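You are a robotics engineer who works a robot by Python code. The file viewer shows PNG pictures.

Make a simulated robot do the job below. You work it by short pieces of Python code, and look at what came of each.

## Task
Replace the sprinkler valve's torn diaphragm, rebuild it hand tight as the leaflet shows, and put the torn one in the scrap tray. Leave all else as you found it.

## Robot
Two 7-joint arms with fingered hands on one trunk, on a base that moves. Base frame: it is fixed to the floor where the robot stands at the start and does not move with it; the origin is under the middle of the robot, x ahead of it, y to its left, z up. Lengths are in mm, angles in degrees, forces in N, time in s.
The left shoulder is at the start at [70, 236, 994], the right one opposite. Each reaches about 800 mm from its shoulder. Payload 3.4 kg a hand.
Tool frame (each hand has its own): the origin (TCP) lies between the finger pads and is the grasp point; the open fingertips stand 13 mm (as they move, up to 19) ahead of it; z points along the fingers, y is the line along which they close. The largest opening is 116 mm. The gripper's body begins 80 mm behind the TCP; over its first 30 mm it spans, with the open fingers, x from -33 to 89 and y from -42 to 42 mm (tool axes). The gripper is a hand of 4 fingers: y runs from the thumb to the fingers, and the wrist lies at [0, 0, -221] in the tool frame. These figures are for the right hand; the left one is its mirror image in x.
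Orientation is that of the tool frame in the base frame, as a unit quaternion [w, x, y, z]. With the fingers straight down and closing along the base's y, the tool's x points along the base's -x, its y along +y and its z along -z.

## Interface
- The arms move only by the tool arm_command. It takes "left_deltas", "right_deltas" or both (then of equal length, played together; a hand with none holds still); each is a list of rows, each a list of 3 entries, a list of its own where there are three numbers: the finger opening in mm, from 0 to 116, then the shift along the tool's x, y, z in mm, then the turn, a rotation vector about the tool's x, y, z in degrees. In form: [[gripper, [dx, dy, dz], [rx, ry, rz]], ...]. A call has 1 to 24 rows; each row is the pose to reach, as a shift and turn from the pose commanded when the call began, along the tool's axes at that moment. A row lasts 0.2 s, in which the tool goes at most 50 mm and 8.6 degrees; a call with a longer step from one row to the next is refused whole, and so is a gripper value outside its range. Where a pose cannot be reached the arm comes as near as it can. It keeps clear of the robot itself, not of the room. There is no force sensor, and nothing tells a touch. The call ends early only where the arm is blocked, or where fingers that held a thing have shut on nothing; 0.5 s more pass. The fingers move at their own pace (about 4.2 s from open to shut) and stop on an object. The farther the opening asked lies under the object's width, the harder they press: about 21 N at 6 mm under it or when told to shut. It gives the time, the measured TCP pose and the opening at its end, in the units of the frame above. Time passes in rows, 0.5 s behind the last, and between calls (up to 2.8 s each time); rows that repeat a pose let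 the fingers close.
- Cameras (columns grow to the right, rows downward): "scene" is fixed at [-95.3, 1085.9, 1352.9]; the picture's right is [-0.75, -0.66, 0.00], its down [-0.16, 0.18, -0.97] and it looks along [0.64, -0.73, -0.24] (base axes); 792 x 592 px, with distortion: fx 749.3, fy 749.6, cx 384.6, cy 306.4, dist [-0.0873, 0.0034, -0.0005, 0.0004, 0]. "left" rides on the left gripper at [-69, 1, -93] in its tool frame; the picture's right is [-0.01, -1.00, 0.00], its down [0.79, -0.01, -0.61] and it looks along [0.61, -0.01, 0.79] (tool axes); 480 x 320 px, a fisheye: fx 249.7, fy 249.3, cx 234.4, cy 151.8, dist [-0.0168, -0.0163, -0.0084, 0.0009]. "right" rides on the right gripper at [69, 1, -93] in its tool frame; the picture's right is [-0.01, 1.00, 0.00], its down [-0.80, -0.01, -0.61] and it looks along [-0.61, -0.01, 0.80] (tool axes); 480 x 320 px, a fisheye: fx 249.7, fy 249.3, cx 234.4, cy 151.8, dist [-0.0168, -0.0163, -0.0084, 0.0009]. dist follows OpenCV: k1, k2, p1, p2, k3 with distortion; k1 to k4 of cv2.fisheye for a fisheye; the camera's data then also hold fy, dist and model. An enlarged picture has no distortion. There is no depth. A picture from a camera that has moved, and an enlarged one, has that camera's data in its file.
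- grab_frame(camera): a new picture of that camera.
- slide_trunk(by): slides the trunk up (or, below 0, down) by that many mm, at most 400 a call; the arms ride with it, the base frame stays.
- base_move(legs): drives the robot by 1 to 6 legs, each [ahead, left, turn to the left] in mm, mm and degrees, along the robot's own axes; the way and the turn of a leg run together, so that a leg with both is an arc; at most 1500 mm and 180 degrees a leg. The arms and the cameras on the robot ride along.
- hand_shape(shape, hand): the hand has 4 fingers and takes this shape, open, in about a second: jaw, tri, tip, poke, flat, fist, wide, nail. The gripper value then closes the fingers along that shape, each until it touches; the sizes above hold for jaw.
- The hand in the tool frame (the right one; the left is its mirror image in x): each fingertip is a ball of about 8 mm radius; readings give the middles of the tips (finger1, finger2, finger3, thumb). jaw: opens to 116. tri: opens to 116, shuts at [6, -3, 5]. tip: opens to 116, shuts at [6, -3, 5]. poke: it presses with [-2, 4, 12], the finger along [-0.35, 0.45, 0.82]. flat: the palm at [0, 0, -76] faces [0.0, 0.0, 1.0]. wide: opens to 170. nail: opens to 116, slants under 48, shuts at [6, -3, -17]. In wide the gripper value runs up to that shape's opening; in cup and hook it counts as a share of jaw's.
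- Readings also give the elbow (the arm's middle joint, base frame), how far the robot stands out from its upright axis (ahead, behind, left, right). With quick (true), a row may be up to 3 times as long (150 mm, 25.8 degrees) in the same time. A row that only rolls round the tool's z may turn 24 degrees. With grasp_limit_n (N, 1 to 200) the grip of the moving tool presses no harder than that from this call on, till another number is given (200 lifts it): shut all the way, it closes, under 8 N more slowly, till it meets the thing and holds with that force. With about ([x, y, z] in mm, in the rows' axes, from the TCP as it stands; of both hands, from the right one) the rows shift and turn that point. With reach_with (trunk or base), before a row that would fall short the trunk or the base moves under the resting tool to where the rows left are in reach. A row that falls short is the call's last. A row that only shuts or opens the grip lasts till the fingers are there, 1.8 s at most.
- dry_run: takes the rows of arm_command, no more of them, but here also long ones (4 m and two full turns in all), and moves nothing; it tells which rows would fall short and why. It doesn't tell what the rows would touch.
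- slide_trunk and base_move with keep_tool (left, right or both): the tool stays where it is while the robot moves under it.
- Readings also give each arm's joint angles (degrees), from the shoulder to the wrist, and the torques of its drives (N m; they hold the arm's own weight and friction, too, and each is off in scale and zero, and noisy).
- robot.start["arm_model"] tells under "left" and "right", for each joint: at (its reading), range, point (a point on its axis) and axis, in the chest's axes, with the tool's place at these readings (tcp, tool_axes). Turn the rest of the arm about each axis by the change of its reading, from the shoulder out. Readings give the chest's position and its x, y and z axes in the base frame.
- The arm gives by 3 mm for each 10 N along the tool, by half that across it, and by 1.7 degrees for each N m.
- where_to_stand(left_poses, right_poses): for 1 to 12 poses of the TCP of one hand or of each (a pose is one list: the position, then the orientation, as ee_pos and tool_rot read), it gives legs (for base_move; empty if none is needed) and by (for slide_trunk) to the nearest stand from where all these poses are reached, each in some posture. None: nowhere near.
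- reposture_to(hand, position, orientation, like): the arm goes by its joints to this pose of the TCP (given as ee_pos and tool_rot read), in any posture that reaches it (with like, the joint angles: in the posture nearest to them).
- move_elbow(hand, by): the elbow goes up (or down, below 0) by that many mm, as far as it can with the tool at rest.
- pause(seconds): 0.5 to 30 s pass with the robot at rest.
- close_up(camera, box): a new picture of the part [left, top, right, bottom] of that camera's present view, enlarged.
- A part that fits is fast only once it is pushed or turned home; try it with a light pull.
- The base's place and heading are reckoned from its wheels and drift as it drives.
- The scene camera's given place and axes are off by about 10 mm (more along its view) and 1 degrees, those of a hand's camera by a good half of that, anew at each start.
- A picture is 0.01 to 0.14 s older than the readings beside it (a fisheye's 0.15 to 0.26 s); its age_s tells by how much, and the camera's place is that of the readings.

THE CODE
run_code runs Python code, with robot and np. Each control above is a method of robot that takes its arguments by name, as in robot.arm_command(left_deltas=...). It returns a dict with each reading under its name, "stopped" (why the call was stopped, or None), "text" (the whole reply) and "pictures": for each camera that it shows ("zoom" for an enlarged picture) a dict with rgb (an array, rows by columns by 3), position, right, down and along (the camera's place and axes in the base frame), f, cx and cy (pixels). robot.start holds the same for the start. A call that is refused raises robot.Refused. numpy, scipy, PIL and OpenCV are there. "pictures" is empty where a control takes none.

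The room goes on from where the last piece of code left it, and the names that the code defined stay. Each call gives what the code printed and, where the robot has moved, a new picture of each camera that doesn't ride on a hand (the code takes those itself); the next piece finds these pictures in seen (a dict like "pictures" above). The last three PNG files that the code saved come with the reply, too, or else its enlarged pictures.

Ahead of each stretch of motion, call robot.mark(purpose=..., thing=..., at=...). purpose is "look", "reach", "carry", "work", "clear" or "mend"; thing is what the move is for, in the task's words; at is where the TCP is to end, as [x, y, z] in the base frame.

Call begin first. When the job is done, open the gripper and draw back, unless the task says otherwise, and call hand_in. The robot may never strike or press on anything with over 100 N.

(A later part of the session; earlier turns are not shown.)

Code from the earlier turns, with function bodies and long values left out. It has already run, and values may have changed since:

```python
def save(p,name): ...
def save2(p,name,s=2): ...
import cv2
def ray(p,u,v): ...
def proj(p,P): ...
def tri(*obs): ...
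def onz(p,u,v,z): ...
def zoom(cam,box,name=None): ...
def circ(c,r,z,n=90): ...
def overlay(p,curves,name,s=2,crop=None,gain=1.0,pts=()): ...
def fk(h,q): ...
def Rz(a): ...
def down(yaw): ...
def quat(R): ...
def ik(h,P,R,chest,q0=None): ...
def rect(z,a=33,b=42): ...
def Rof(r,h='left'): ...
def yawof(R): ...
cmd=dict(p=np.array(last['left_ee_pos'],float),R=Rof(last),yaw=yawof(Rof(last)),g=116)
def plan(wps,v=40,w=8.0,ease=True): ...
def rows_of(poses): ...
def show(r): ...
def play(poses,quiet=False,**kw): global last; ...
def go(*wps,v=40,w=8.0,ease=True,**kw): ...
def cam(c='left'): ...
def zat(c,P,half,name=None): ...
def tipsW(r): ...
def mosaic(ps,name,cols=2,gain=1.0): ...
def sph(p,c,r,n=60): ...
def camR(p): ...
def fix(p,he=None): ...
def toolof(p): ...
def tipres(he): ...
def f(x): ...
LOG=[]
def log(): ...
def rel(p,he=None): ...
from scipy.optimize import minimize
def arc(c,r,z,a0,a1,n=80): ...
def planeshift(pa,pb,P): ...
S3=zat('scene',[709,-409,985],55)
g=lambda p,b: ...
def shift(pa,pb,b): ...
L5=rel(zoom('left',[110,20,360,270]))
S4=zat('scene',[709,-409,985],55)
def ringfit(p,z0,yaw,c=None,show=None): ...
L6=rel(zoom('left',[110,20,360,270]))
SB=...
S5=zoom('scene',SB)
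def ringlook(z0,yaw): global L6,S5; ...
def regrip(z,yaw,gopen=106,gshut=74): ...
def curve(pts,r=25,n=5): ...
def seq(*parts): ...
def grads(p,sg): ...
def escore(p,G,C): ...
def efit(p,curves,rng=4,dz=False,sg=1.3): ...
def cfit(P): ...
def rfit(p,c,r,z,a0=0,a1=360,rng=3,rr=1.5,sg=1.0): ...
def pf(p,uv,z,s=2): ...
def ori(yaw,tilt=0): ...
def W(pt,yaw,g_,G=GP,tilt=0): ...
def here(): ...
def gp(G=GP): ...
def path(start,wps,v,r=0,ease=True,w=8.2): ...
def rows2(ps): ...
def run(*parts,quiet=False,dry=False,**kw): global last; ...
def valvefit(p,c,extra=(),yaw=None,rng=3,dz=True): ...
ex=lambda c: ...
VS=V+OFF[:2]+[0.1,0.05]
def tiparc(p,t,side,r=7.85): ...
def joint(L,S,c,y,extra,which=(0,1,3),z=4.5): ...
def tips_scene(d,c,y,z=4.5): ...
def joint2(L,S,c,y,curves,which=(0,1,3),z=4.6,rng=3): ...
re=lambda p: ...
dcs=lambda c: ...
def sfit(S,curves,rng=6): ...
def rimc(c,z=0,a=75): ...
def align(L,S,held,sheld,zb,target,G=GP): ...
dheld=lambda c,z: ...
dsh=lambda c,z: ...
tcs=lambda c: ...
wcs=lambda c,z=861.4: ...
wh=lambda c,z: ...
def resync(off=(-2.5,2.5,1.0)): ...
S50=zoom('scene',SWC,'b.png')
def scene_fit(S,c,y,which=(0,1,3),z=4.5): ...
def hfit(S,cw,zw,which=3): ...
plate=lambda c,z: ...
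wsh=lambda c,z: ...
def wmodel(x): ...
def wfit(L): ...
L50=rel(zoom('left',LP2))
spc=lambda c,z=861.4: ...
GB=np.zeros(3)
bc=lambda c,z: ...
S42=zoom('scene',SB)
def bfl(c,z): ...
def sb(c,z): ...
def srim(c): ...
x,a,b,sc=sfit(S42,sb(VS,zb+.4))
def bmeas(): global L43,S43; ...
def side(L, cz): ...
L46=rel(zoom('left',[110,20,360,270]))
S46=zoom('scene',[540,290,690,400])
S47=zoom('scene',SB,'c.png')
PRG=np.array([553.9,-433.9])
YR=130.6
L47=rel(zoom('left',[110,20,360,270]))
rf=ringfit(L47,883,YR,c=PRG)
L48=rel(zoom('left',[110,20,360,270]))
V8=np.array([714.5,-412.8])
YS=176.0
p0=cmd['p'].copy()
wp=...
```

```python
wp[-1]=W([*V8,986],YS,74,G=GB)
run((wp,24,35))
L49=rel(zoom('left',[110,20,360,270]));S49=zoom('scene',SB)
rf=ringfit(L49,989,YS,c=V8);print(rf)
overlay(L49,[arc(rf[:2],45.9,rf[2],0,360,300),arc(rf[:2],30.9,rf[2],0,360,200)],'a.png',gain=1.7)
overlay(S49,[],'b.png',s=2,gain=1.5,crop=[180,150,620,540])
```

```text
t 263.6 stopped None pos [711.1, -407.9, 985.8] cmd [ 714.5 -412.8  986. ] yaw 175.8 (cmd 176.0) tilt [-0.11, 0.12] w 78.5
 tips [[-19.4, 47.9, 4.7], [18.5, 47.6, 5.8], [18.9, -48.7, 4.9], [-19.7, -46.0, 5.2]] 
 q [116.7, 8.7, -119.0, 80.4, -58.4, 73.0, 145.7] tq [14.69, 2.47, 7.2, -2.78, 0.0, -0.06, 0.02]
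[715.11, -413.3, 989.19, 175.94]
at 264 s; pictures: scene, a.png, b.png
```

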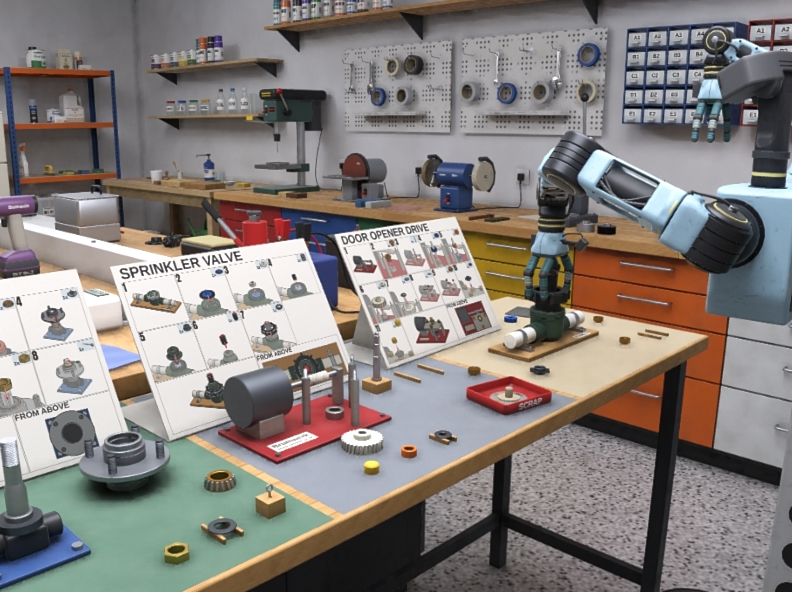

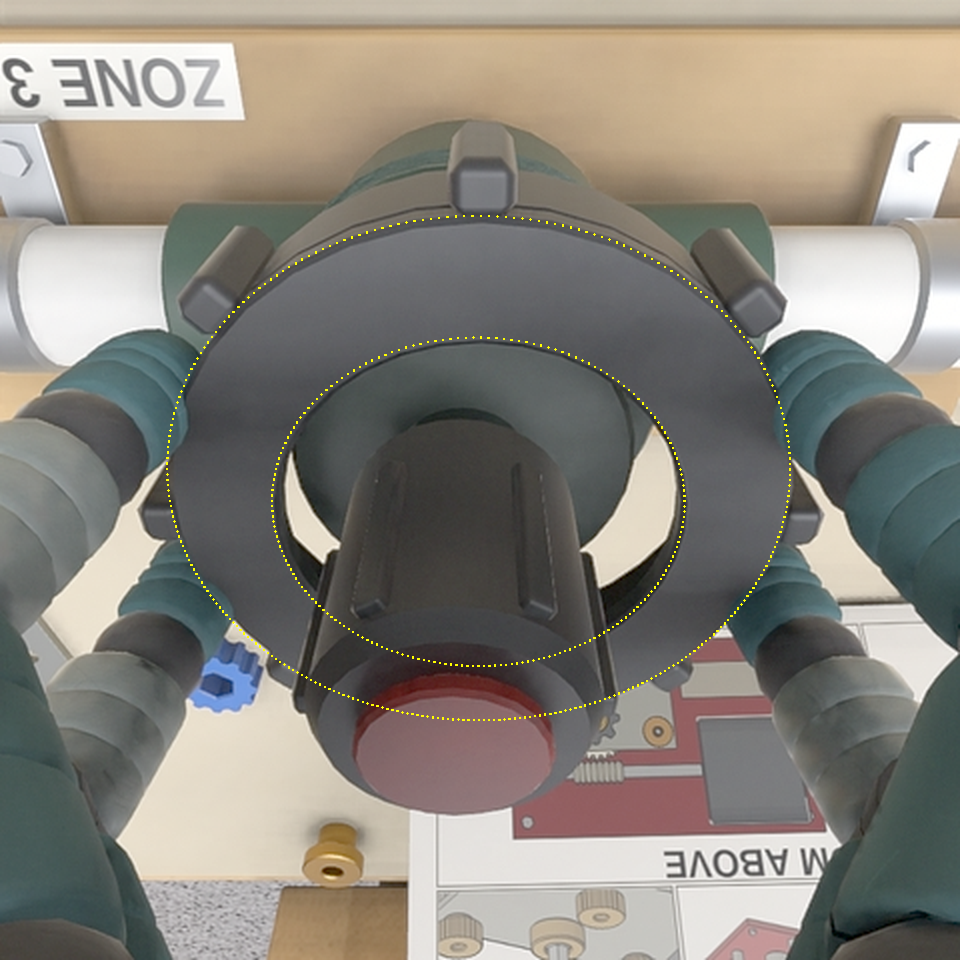

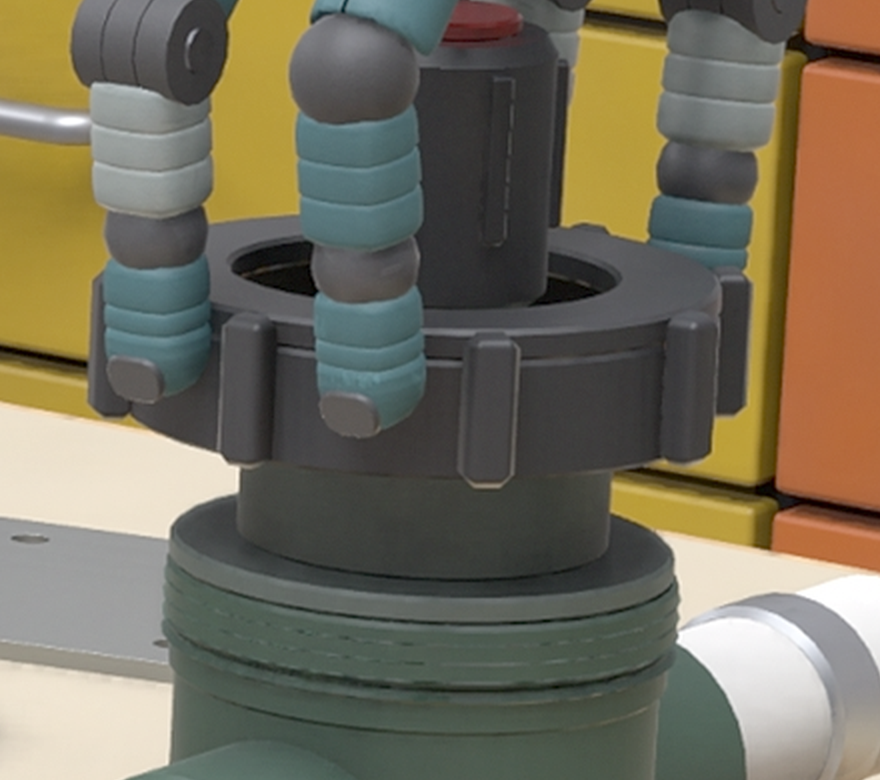

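```python
a0=np.degrees(np.arctan2(S42['position'][1]-VS[1],S42['position'][0]-VS[0]))
# dome and cap in the scene (free view S47)
def fitcirc(S,c,r,z,a1,a2,free):
    G=grads(S,1.3)
    def mk(x): return arc(np.array(c)+x[0]*a[:2],r+x[2],z+x[1],a1,a2,200)
    best=max(((u,v,w) for u in np.arange(-1.5,1.6,.5) for v in np.arange(-free,free+.1,.5) for w in np.arange(-1,1.1,.5)),key=lambda x:escore(S,G,mk(x)))
    x=minimize(lambda x:-escore(S,G,mk(x)),best,method='Nelder-Mead',options=dict(initial_simplex=np.r_[[best],np.array(best)+.2*np.eye(3)])).x
    print('right %.2f z %.2f r %.2f'%(x[0],z+x[1],r+x[2]));return mk(x)
c1=fitcirc(S47,VS,29,972,a0+80,a0+280,3);c2=fitcirc(S47,VS,11,1029.8,a0+70,a0+290,2)
overlay(S47,[c1,c2],'c.png',s=2,gain=1.4,crop=[240,130,560,500])
def sring(c,z): return [arc(c,45.9,z,a0+40,a0+320,280),arc(c,30.9,z,a0-130,a0+130,200)]
x,a,b,sc=sfit(S49,sring(VS,989.4));print('ring scene',x.round(2).tolist(),a)
overlay(S49,sc,'b.png',s=2,gain=1.5,crop=[180,150,620,540])
dm=[arc(V8,29,971.5,YS+60,YS+125,60),arc(V8,29,971.5,YS-125,YS-60,60)];cp=[arc(V8,10.5,1029.4,0,360,150)]
d1=efit(L49,dm,rng=4);d2=efit(L49,cp,rng=4);print(d1.round(2).tolist(),d2.round(2).tolist())
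overlay(L49,[k+d1 for k in dm]+[k+d2 for k in cp],'a.png',gain=1.7)
```

```text
right -0.32 z 972.25 r 28.81
right -0.03 z 1031.01 r 10.59
ring scene [-1.89, 0.4] [-0.9 -0.5  0. ]
[-0.02, -3.07, 0.0] [1.55, -3.04, 0.0]
at 264 s; pictures: c.png, b.png, a.png
```

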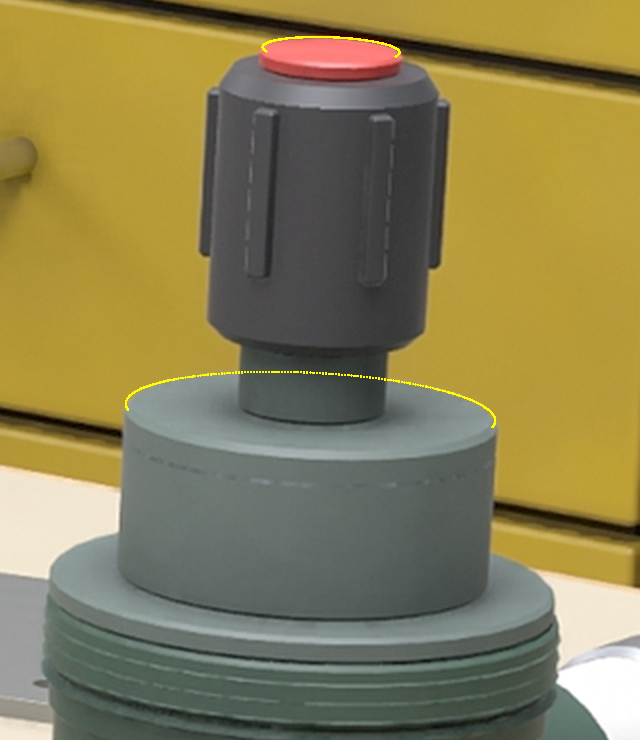

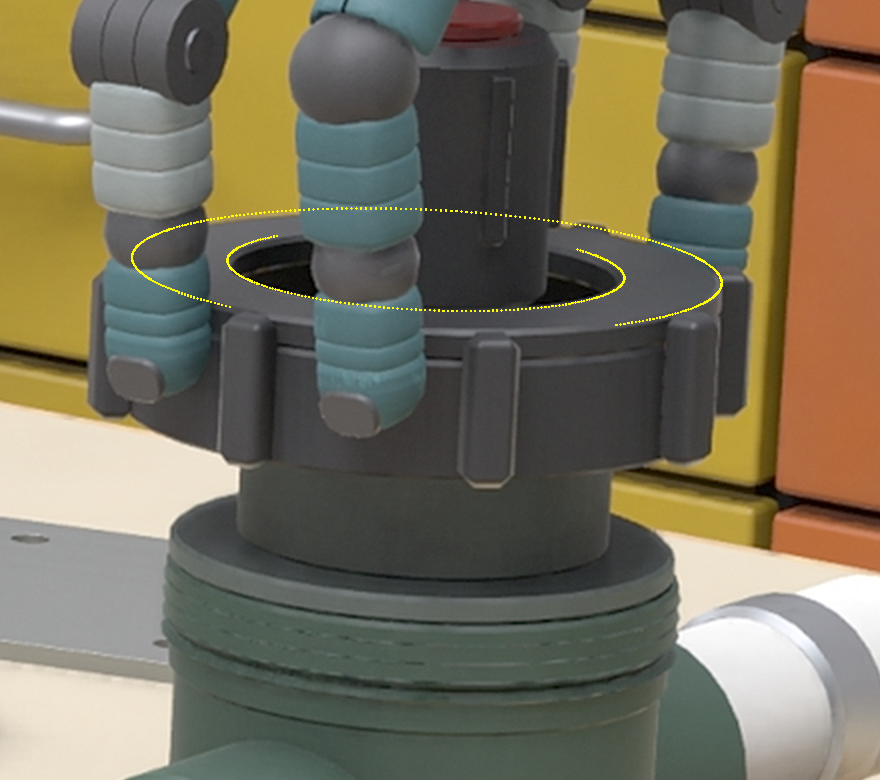

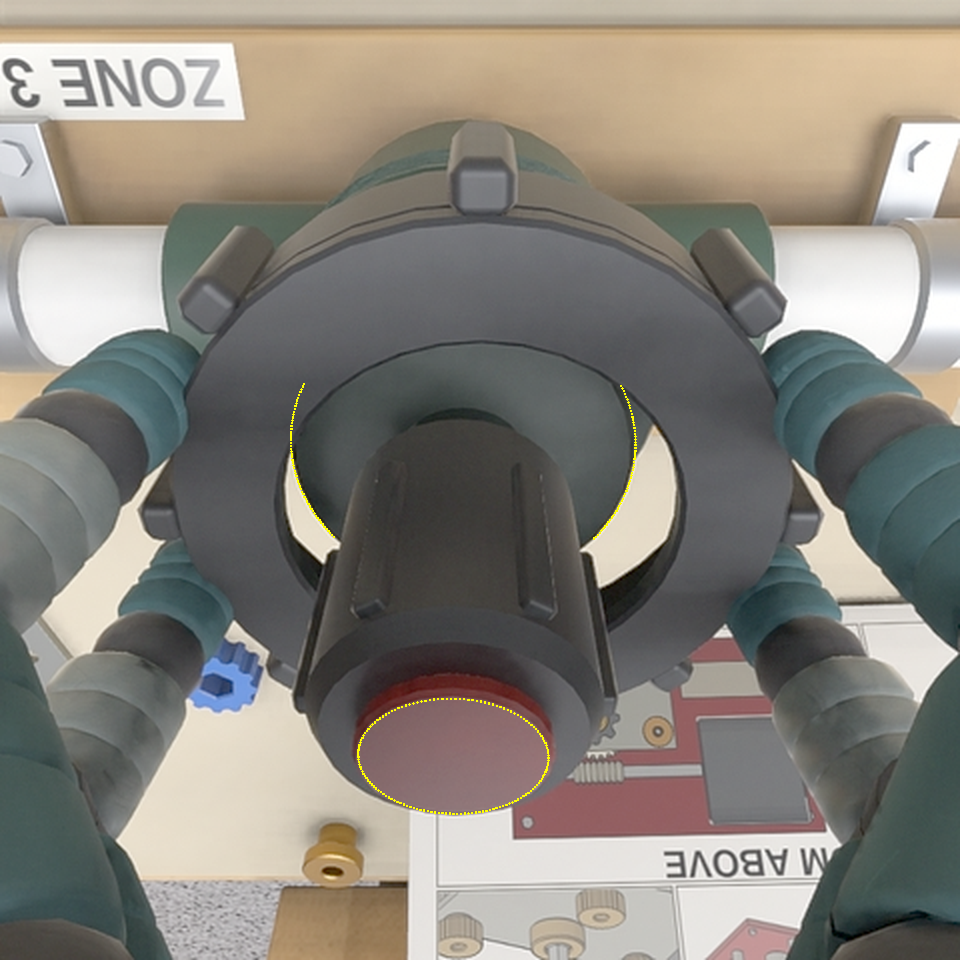

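```python
V8=np.array([713.9,-415.4])
run(([W([*V8,981],YS,74,G=GB),W([*V8,965],YS,74,G=GB)],5,1.5))
def rmeas(z0,yaw=None,pics=True):
    global L50,S50
    yaw=cmd['yaw'] if yaw is None else yaw
    c=cmd['p'][:2]
    L50=rel(zoom('left',[110,20,360,270]));S50=zoom('scene',SB)
    rf=ringfit(L50,z0,yaw,c=c);print('ring',rf)
    x,a,b,sc=sfit(S50,sring(VS,z0+.4),rng=4);print('ring scene right/down',x.round(2).tolist(),'-> top %.2f'%(z0-x[1]))
    Lf=rel(zoom('left',[130,110,340,320]));cp=[arc(c,10.5,1030.2,0,360,150)]
    try:
        d2=efit(Lf,cp,rng=3);print('cap at',(c+d2[:2]).round(2).tolist())
    except Exception as e: d2=np.zeros(3);print(e)
    if pics:
        overlay(L50,[arc(rf[:2],45.9,rf[2],0,360,300),arc(rf[:2],30.9,rf[2],0,360,200),arc(rf[:2],28.8,971.8,0,360,120)],'a.png',gain=1.7)
        overlay(S50,sc,'b.png',s=2,gain=1.5,crop=[180,60,620,540])
    return rf
rmeas(968.1)
```

```text
t 265.5 stopped None pos [711.3, -410.9, 965.2] cmd [ 713.9 -415.4  965. ] yaw 175.8 (cmd 176.0) tilt [-0.11, 0.12] w 79.0
 tips [[-19.4, 47.9, 4.7], [18.5, 47.6, 5.8], [18.9, -48.7, 4.9], [-19.7, -46.0, 5.2]] 
 q [114.6, 7.7, -120.1, 80.2, -59.7, 70.7, 146.4] tq [15.25, 2.5, 7.33, -2.47, 0.03, 0.0, 0.03]
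ring [714.55, -415.93, 967.97, 175.93]
ring scene right/down [-0.46, 0.9] -> top 967.20
cap at [716.41, -414.97]
at 265 s; pictures: scene, a.png, b.png
```

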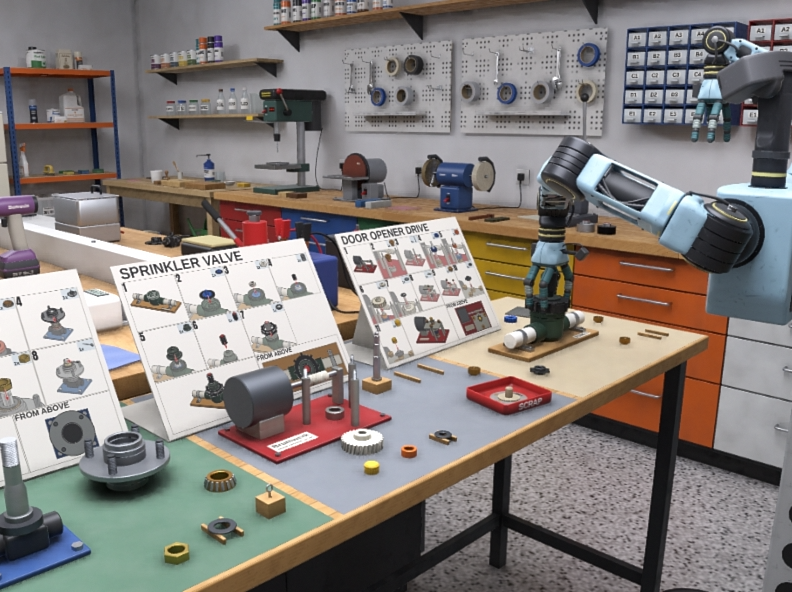

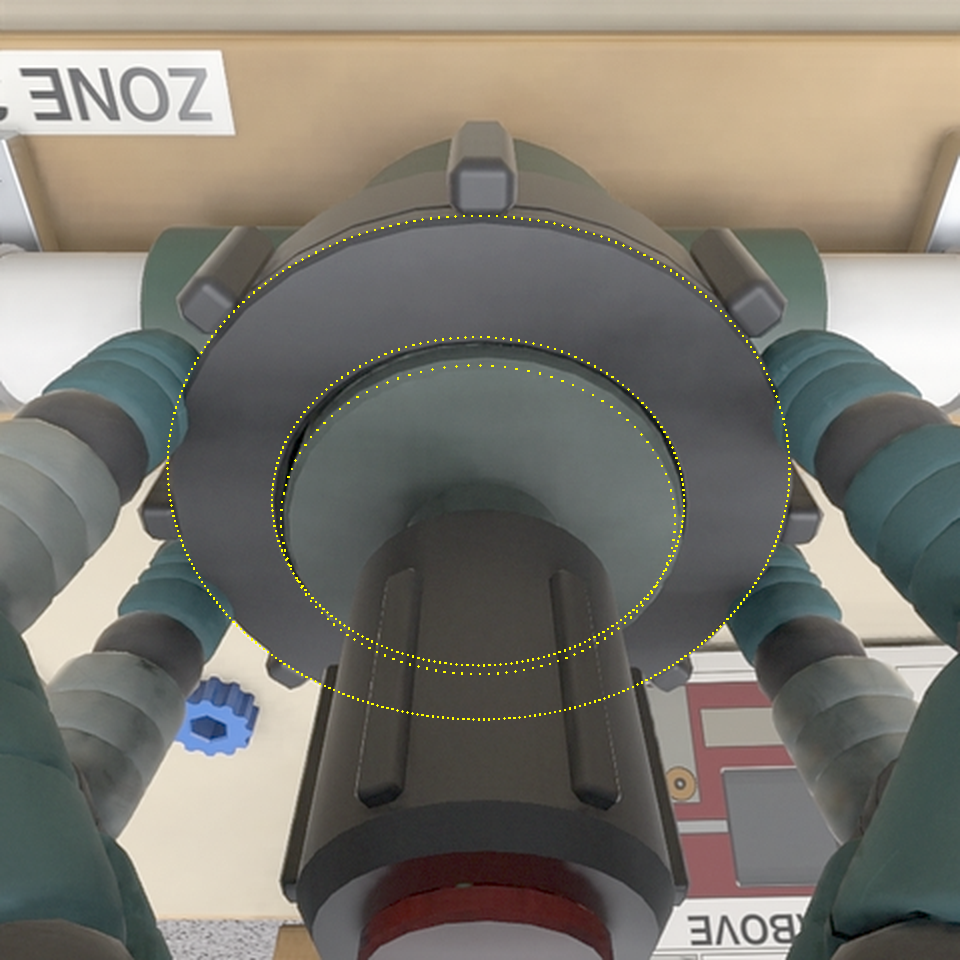

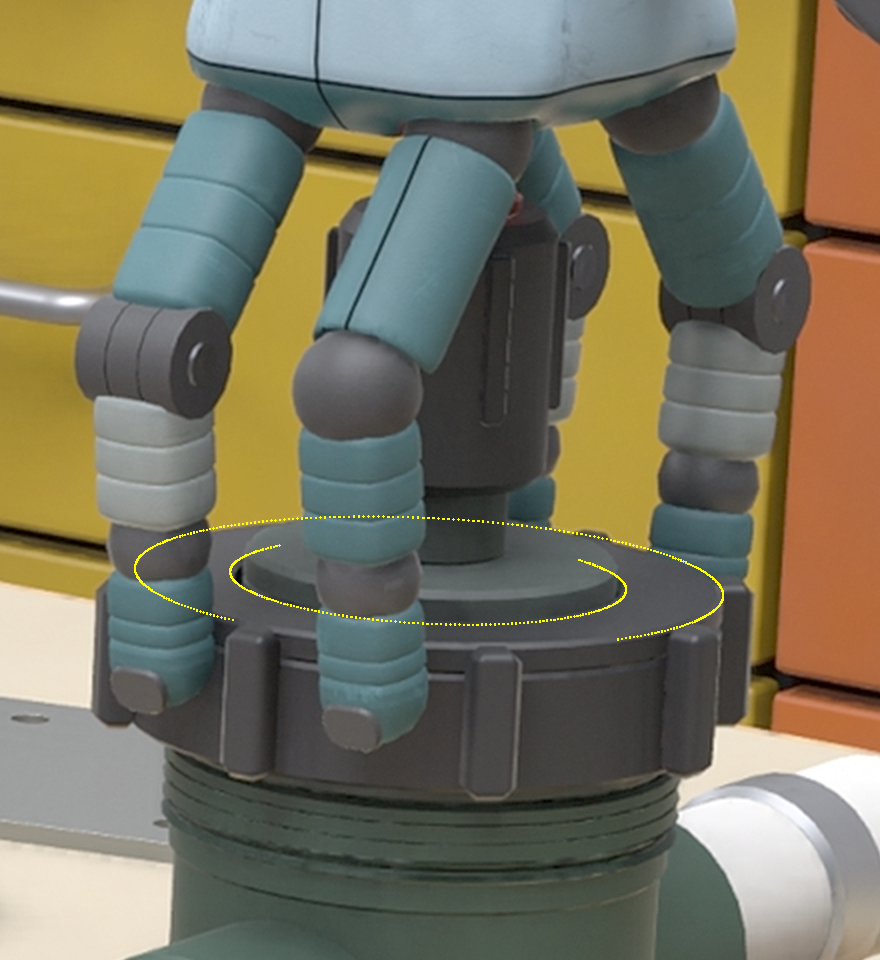

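```python
V8=np.array([713.2,-414.7])
run(([W([*V8,963.5],YS,74,G=GB),W([*V8,953],YS,74,G=GB)],2.5,.5))
rmeas(956.3)
```

```text
t 267.6 stopped None pos [711.0, -410.7, 956.5] cmd [ 713.2 -414.7  953. ] yaw 175.9 (cmd 176.0) tilt [0.0, -0.0] w 78.5
 tips [[-19.4, 47.9, 4.7], [18.5, 47.6, 5.8], [18.9, -48.7, 4.9], [-19.7, -46.0, 5.2]] 
 q [113.8, 7.7, -120.6, 80.6, -60.4, 69.5, 146.7] tq [12.69, 0.57, 5.36, -2.28, -0.27, -0.45, 0.0]
ring [713.78, -415.21, 955.95, 175.96]
ring scene right/down [0.04, -2.59] -> top 958.89
cap at [709.28, -410.75]
at 268 s; pictures: scene, a.png, b.png
```

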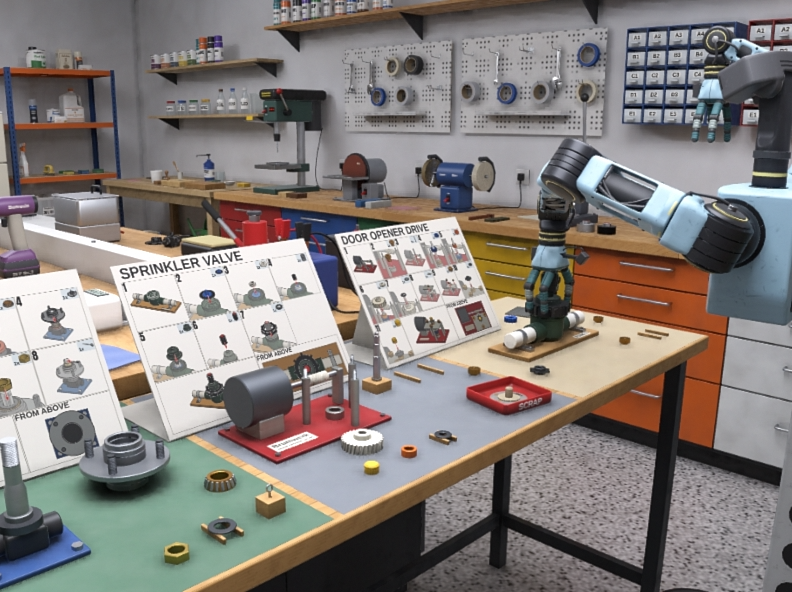

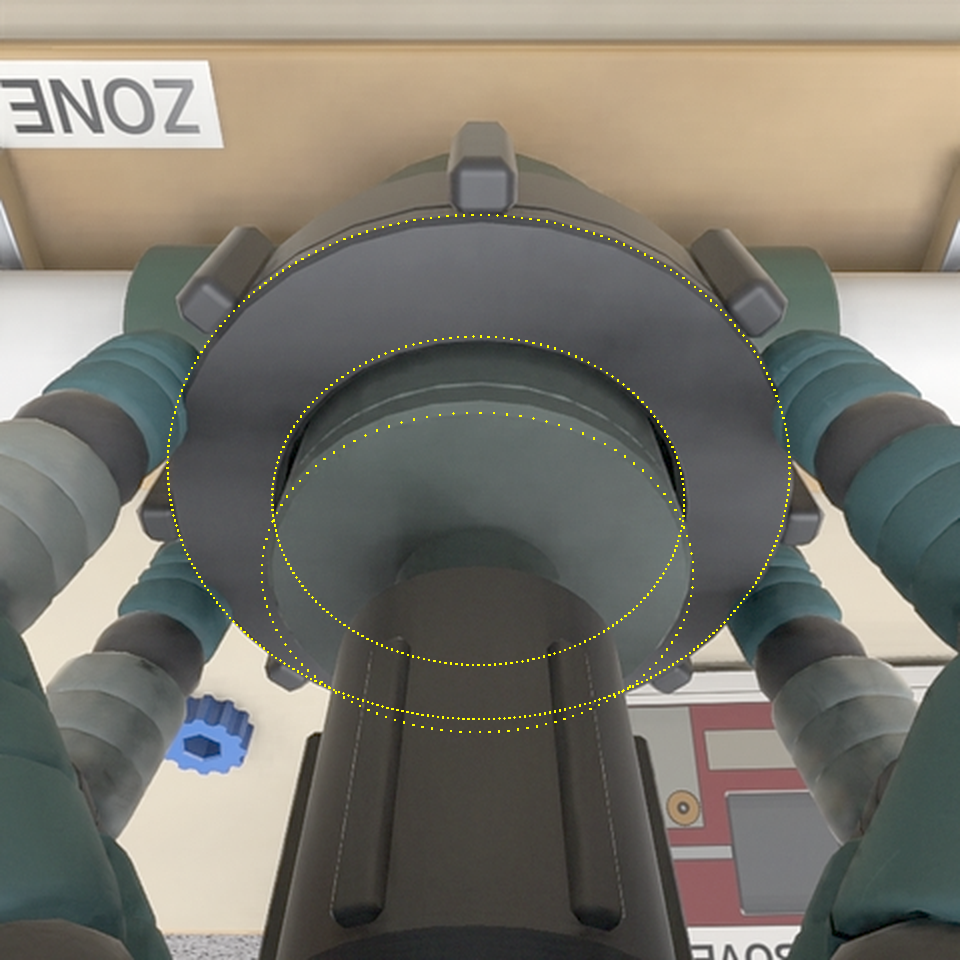

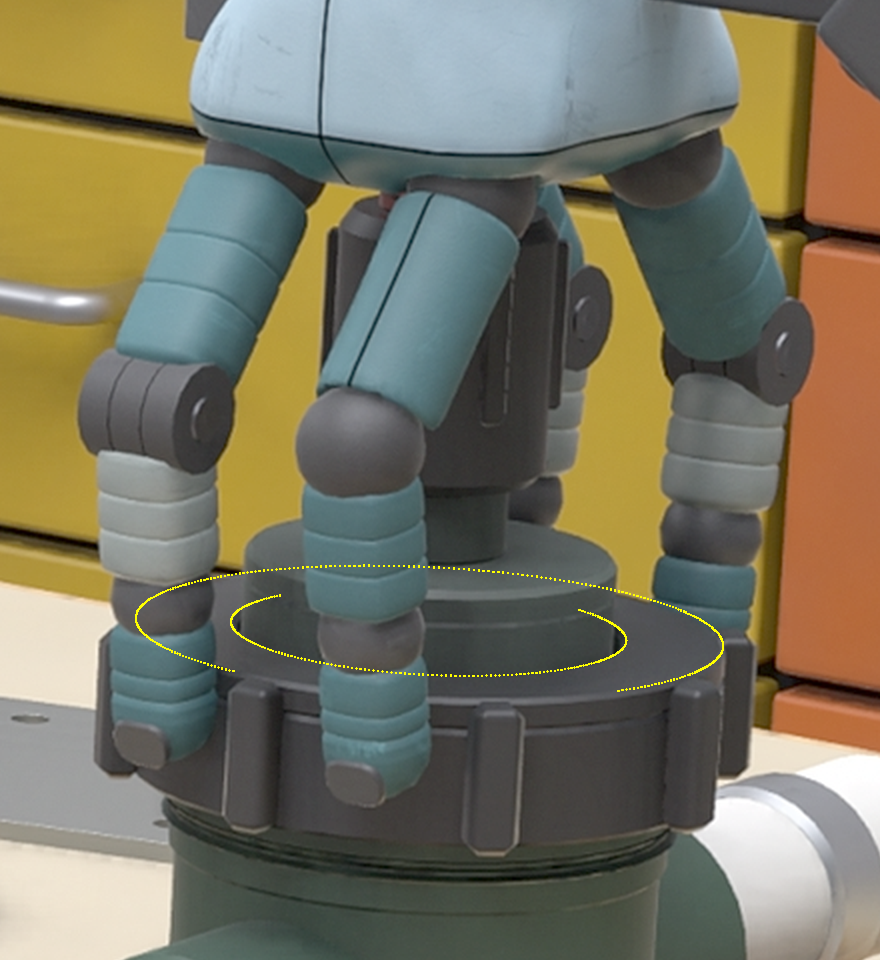

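```python
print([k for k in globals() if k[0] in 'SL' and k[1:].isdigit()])
mosaic([S3,S4],'a.png',gain=1.4);mosaic([S5,S50],'b.png',gain=1.4)
for k in ('L2','L3','L4','L5','L6','L50'):
    p=globals()[k];print(k,p['position'],p['along'])
mosaic([L5,L6,L50,cam('left')],'c.png',gain=1.4)
print(np.array(LOG).round(1))
```

```text
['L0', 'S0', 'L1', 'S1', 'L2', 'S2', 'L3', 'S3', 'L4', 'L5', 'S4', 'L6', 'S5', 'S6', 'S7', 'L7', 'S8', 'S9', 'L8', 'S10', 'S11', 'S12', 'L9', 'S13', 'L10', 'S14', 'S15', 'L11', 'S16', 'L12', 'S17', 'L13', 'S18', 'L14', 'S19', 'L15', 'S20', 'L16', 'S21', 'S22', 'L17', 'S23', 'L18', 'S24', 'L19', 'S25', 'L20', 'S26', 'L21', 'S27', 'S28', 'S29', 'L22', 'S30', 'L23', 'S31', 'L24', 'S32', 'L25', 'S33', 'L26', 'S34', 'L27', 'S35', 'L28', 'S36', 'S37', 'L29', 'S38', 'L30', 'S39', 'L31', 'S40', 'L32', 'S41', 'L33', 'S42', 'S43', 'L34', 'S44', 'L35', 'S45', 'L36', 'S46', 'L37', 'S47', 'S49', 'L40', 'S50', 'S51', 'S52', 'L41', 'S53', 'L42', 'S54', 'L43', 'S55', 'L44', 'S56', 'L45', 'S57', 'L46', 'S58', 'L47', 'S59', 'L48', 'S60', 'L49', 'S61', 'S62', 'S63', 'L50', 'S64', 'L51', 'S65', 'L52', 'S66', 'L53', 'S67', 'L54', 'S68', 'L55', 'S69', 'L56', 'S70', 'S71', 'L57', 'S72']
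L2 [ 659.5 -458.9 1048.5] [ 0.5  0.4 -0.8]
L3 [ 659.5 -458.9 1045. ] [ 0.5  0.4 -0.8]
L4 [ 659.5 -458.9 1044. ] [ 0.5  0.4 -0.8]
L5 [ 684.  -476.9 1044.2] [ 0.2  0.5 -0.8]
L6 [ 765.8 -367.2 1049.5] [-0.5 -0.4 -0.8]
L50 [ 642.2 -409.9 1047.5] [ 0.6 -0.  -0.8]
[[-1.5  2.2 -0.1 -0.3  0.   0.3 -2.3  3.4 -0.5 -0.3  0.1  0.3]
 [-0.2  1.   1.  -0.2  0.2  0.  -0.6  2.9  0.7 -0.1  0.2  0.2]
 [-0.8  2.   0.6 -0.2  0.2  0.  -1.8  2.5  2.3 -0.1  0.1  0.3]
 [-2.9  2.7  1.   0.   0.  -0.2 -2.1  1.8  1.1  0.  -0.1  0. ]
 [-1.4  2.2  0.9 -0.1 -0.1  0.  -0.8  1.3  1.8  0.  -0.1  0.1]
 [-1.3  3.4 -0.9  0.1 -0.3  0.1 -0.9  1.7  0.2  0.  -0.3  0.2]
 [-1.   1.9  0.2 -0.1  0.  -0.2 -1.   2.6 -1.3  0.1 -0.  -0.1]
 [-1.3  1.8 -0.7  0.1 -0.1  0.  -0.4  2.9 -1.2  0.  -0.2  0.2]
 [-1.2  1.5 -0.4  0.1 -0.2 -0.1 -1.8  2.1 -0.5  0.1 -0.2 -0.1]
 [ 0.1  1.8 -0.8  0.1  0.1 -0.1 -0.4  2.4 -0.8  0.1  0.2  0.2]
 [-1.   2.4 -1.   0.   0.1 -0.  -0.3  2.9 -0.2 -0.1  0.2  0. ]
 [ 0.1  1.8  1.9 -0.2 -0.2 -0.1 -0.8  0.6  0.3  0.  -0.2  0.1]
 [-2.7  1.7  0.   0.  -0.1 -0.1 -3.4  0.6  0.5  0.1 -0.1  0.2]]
at 268 s; pictures: a.png, b.png, c.png
```

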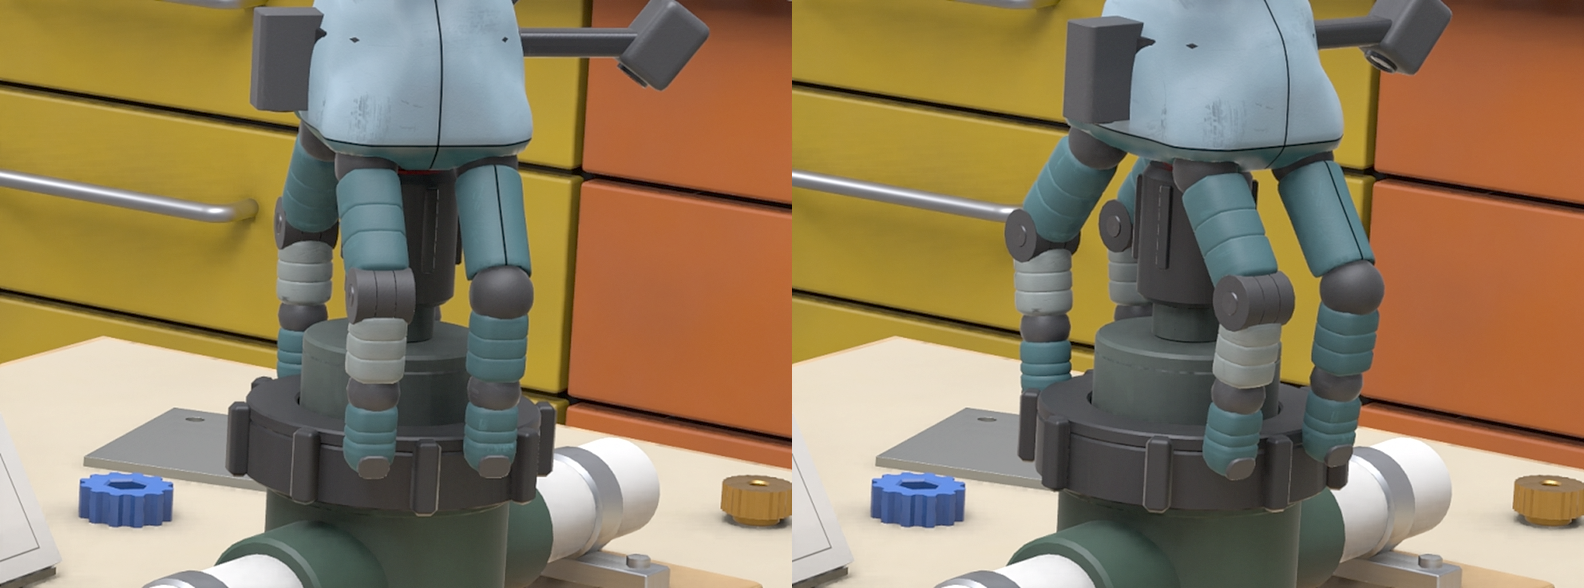

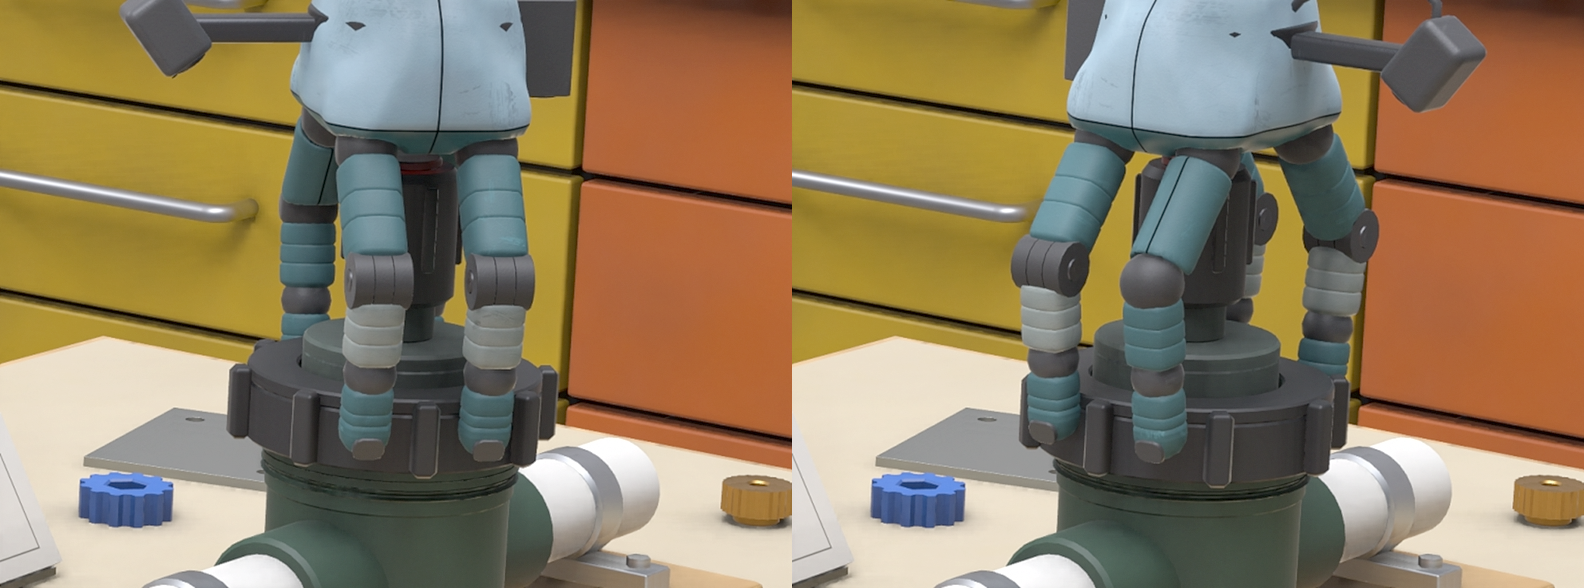

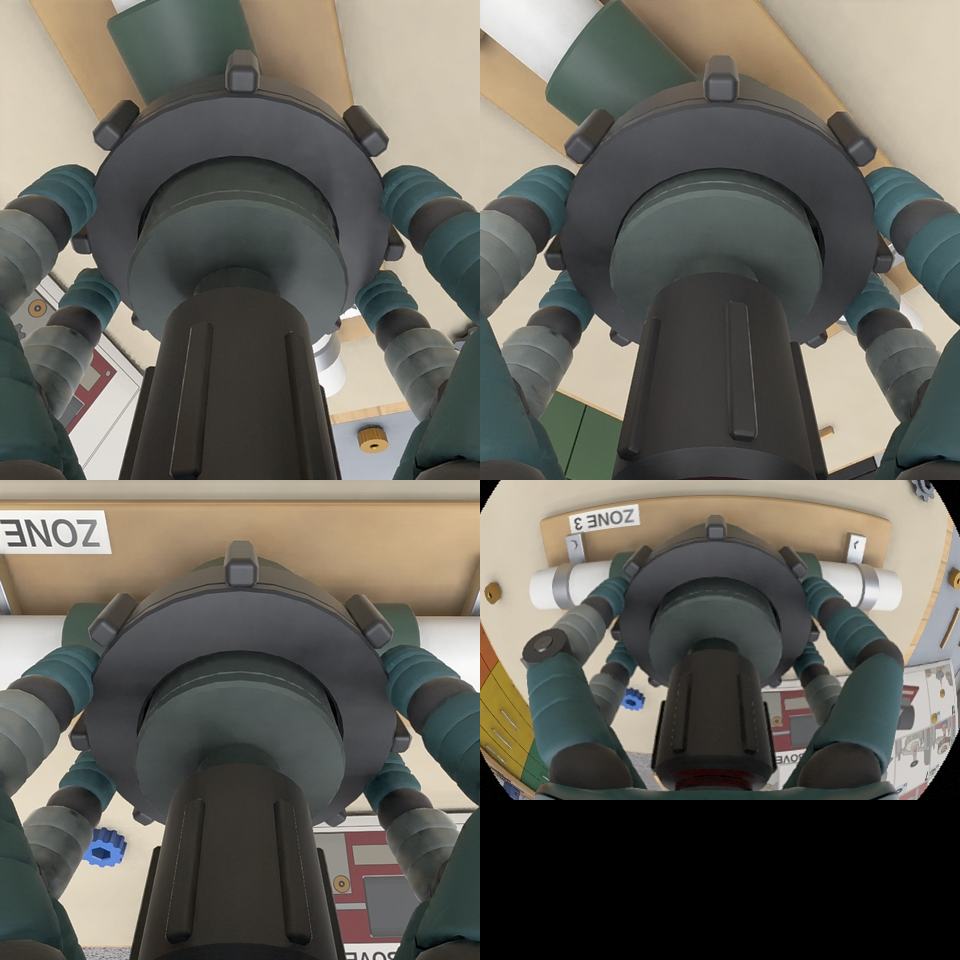

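```python
def rise(S):
    o=[]
    for b in ([400,470,450,520],[222,410,262,480],[535,400,562,455]):
        m=cv2.matchTemplate(cv2.resize(g(S,[b[0]-15,b[1]-60,b[2]+15,b[3]+10]),None,fx=4,fy=4),cv2.resize(g(S3,b),None,fx=4,fy=4),cv2.TM_CCOEFF_NORMED);l=cv2.minMaxLoc(m);o.append((l[3][0]/4-15,round((60-l[3][1]/4)/3.15,2),round(l[1],2)))
    print(' (dx px, rise mm, score)',o)
rise(S50)
CA=np.array([715.1,-414.9])
def axp(yaw,e):
    q=e*np.exp(1j*np.radians(yaw));return CA+[q.real,q.imag]
def screw(y1,z1,e,gs=74,w=8.2,e0=True,e1=True):
    y0,z0=cmd['yaw'],cmd['p'][2];d0=cmd['p'][:2]-axp(y0,e)
    n=int(np.ceil(abs(y1-y0)/w+.5*e0+.5*e1));wt=np.ones(n)
    if e0:wt[0]=.5
    if e1:wt[-1]=.5
    u=np.cumsum(wt)/wt.sum()
    return play([(np.r_[axp(y0+(y1-y0)*k,e)+d0*(1-k),z0+(z1-z0)*k],y0+(y1-y0)*k,gs) for k in u])
robot.mark(purpose='work',thing='ring nut',at=[*CA,951])
screw(41,952.8,1.8-.2j)
rmeas(956);rise(S50)
```

```text
(dx px, rise mm, score) [(1.25, 8.97, 0.93), (0.75, 8.57, 0.82), (0.25, 0.32, 0.8)]
t 271.9 stopped None pos [713.9, -410.5, 955.5] cmd [ 716.6 -413.9  952.8] yaw 41.0 (cmd 41.0) tilt [-0.36, -0.01] w 78.4
 tips [[-19.4, 47.9, 4.7], [18.5, 47.6, 5.8], [18.9, -48.7, 4.9], [-19.7, -46.0, 5.2]] 
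 q [104.6, 11.6, -108.6, 79.7, -72.7, 77.8, 14.8] tq [12.49, 0.98, 6.03, -1.66, -0.31, -0.42, -0.07]
ring [715.85, -413.82, 956.59, 41.05]
ring scene right/down [0.09, -1.39] -> top 957.39
cap at [718.43, -412.3]
 (dx px, rise mm, score) [(1.75, 7.94, 0.86), (1.25, 7.54, 0.93), (0.0, 0.48, 0.91)]
at 272 s; pictures: scene, a.png, b.png
```

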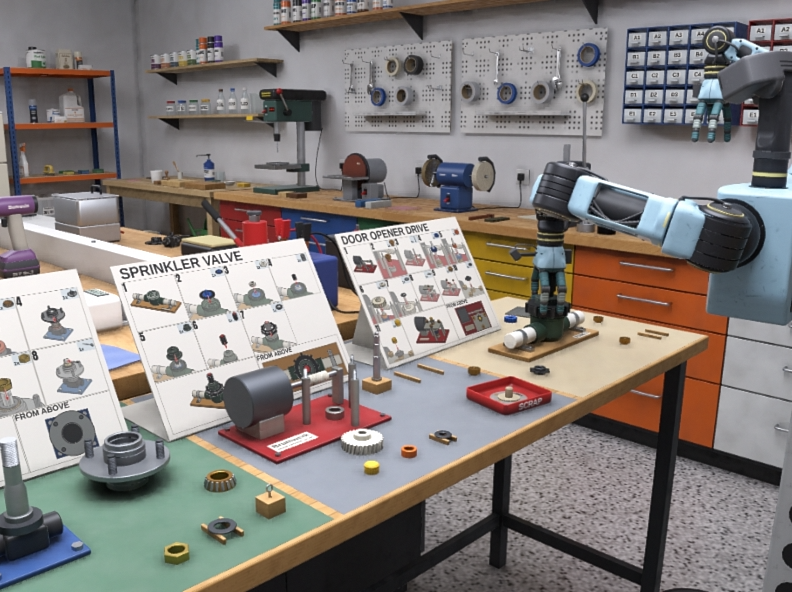

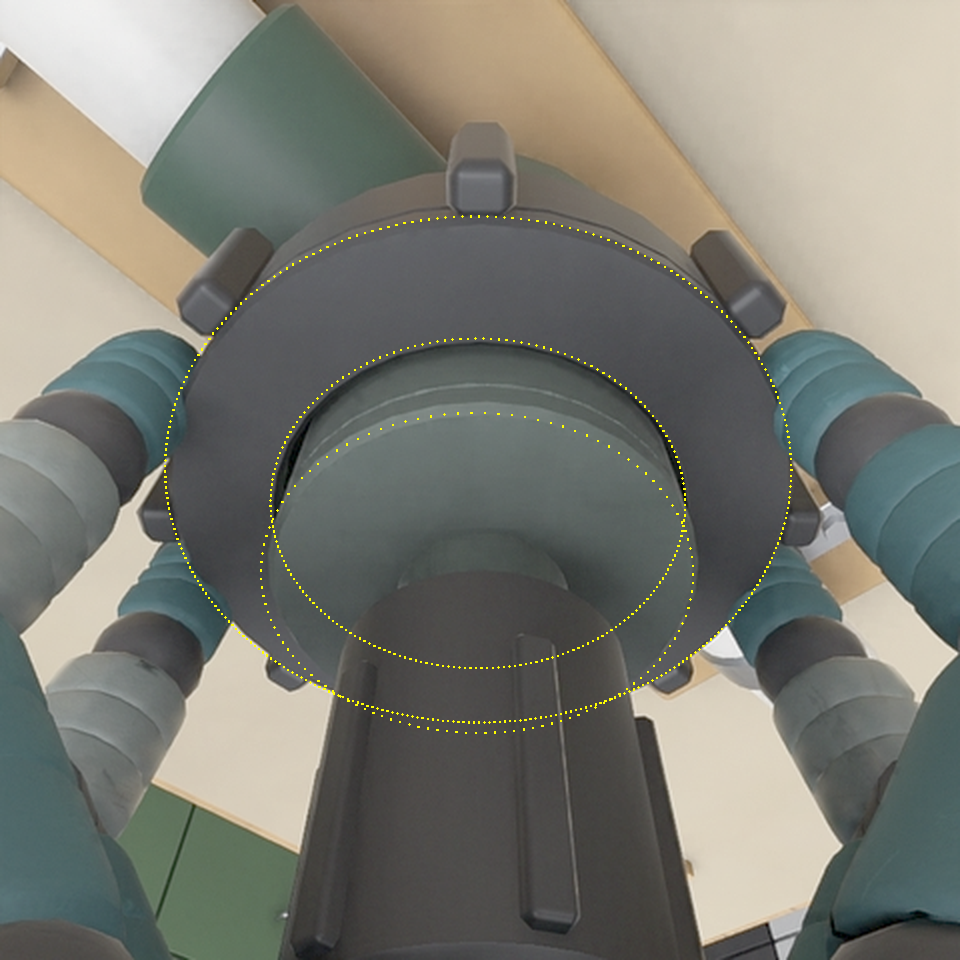

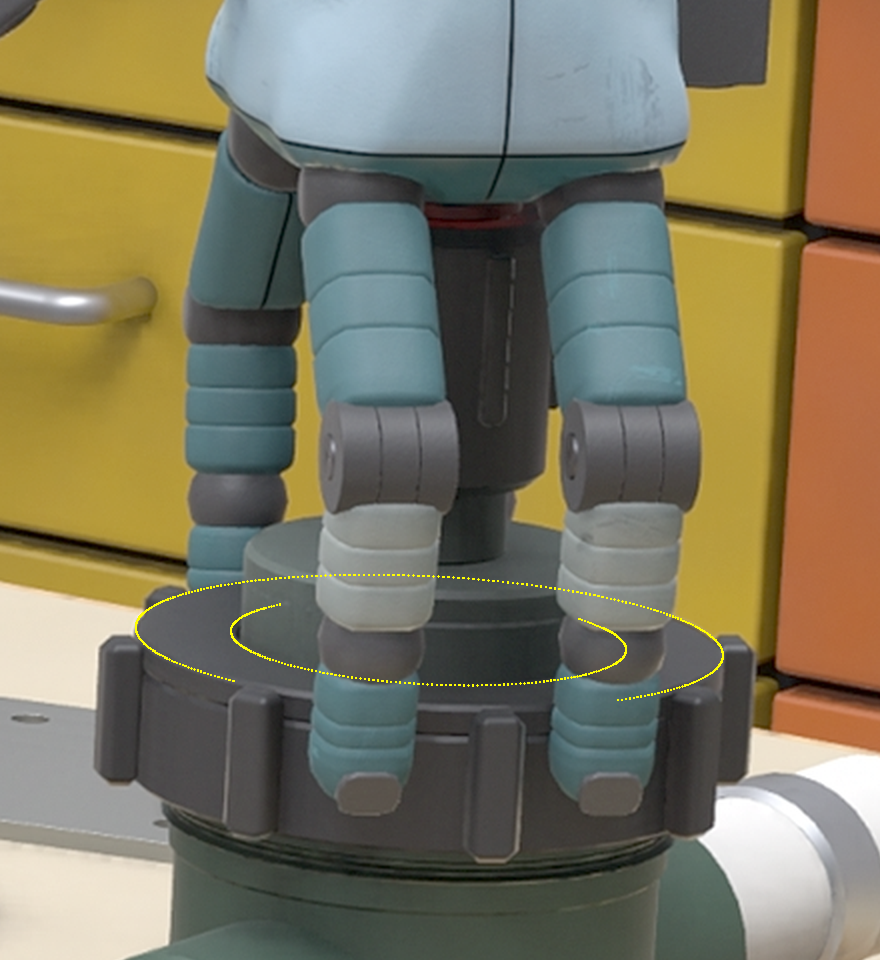

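```python
screw(-139,952.4,1.8-.2j)
rmeas(955.5);rise(S50)
```

```text
t 277.9 stopped None pos [711.4, -412.5, 952.9] cmd [ 713.6 -415.9  952.4] yaw -138.9 (cmd -139.0) tilt [0.07, 0.15] w 78.6
 tips [[-18.5, 45.7, 4.7], [18.5, 46.1, 5.2], [18.9, -48.7, 4.9], [-19.7, -46.0, 5.2]] 
 q [97.3, 13.1, -99.1, 80.4, -81.9, 83.9, -162.5] tq [14.94, 0.41, 8.33, -1.48, -0.22, -0.59, -0.05]
ring [714.29, -415.46, 955.77, -139.04]
ring scene right/down [0.07, -0.47] -> top 955.97
cap at [710.95, -418.56]
 (dx px, rise mm, score) [(1.5, 6.35, 0.83), (1.0, 6.03, 0.93), (0.0, 0.08, 0.96)]
at 278 s; pictures: scene, a.png, b.png
```

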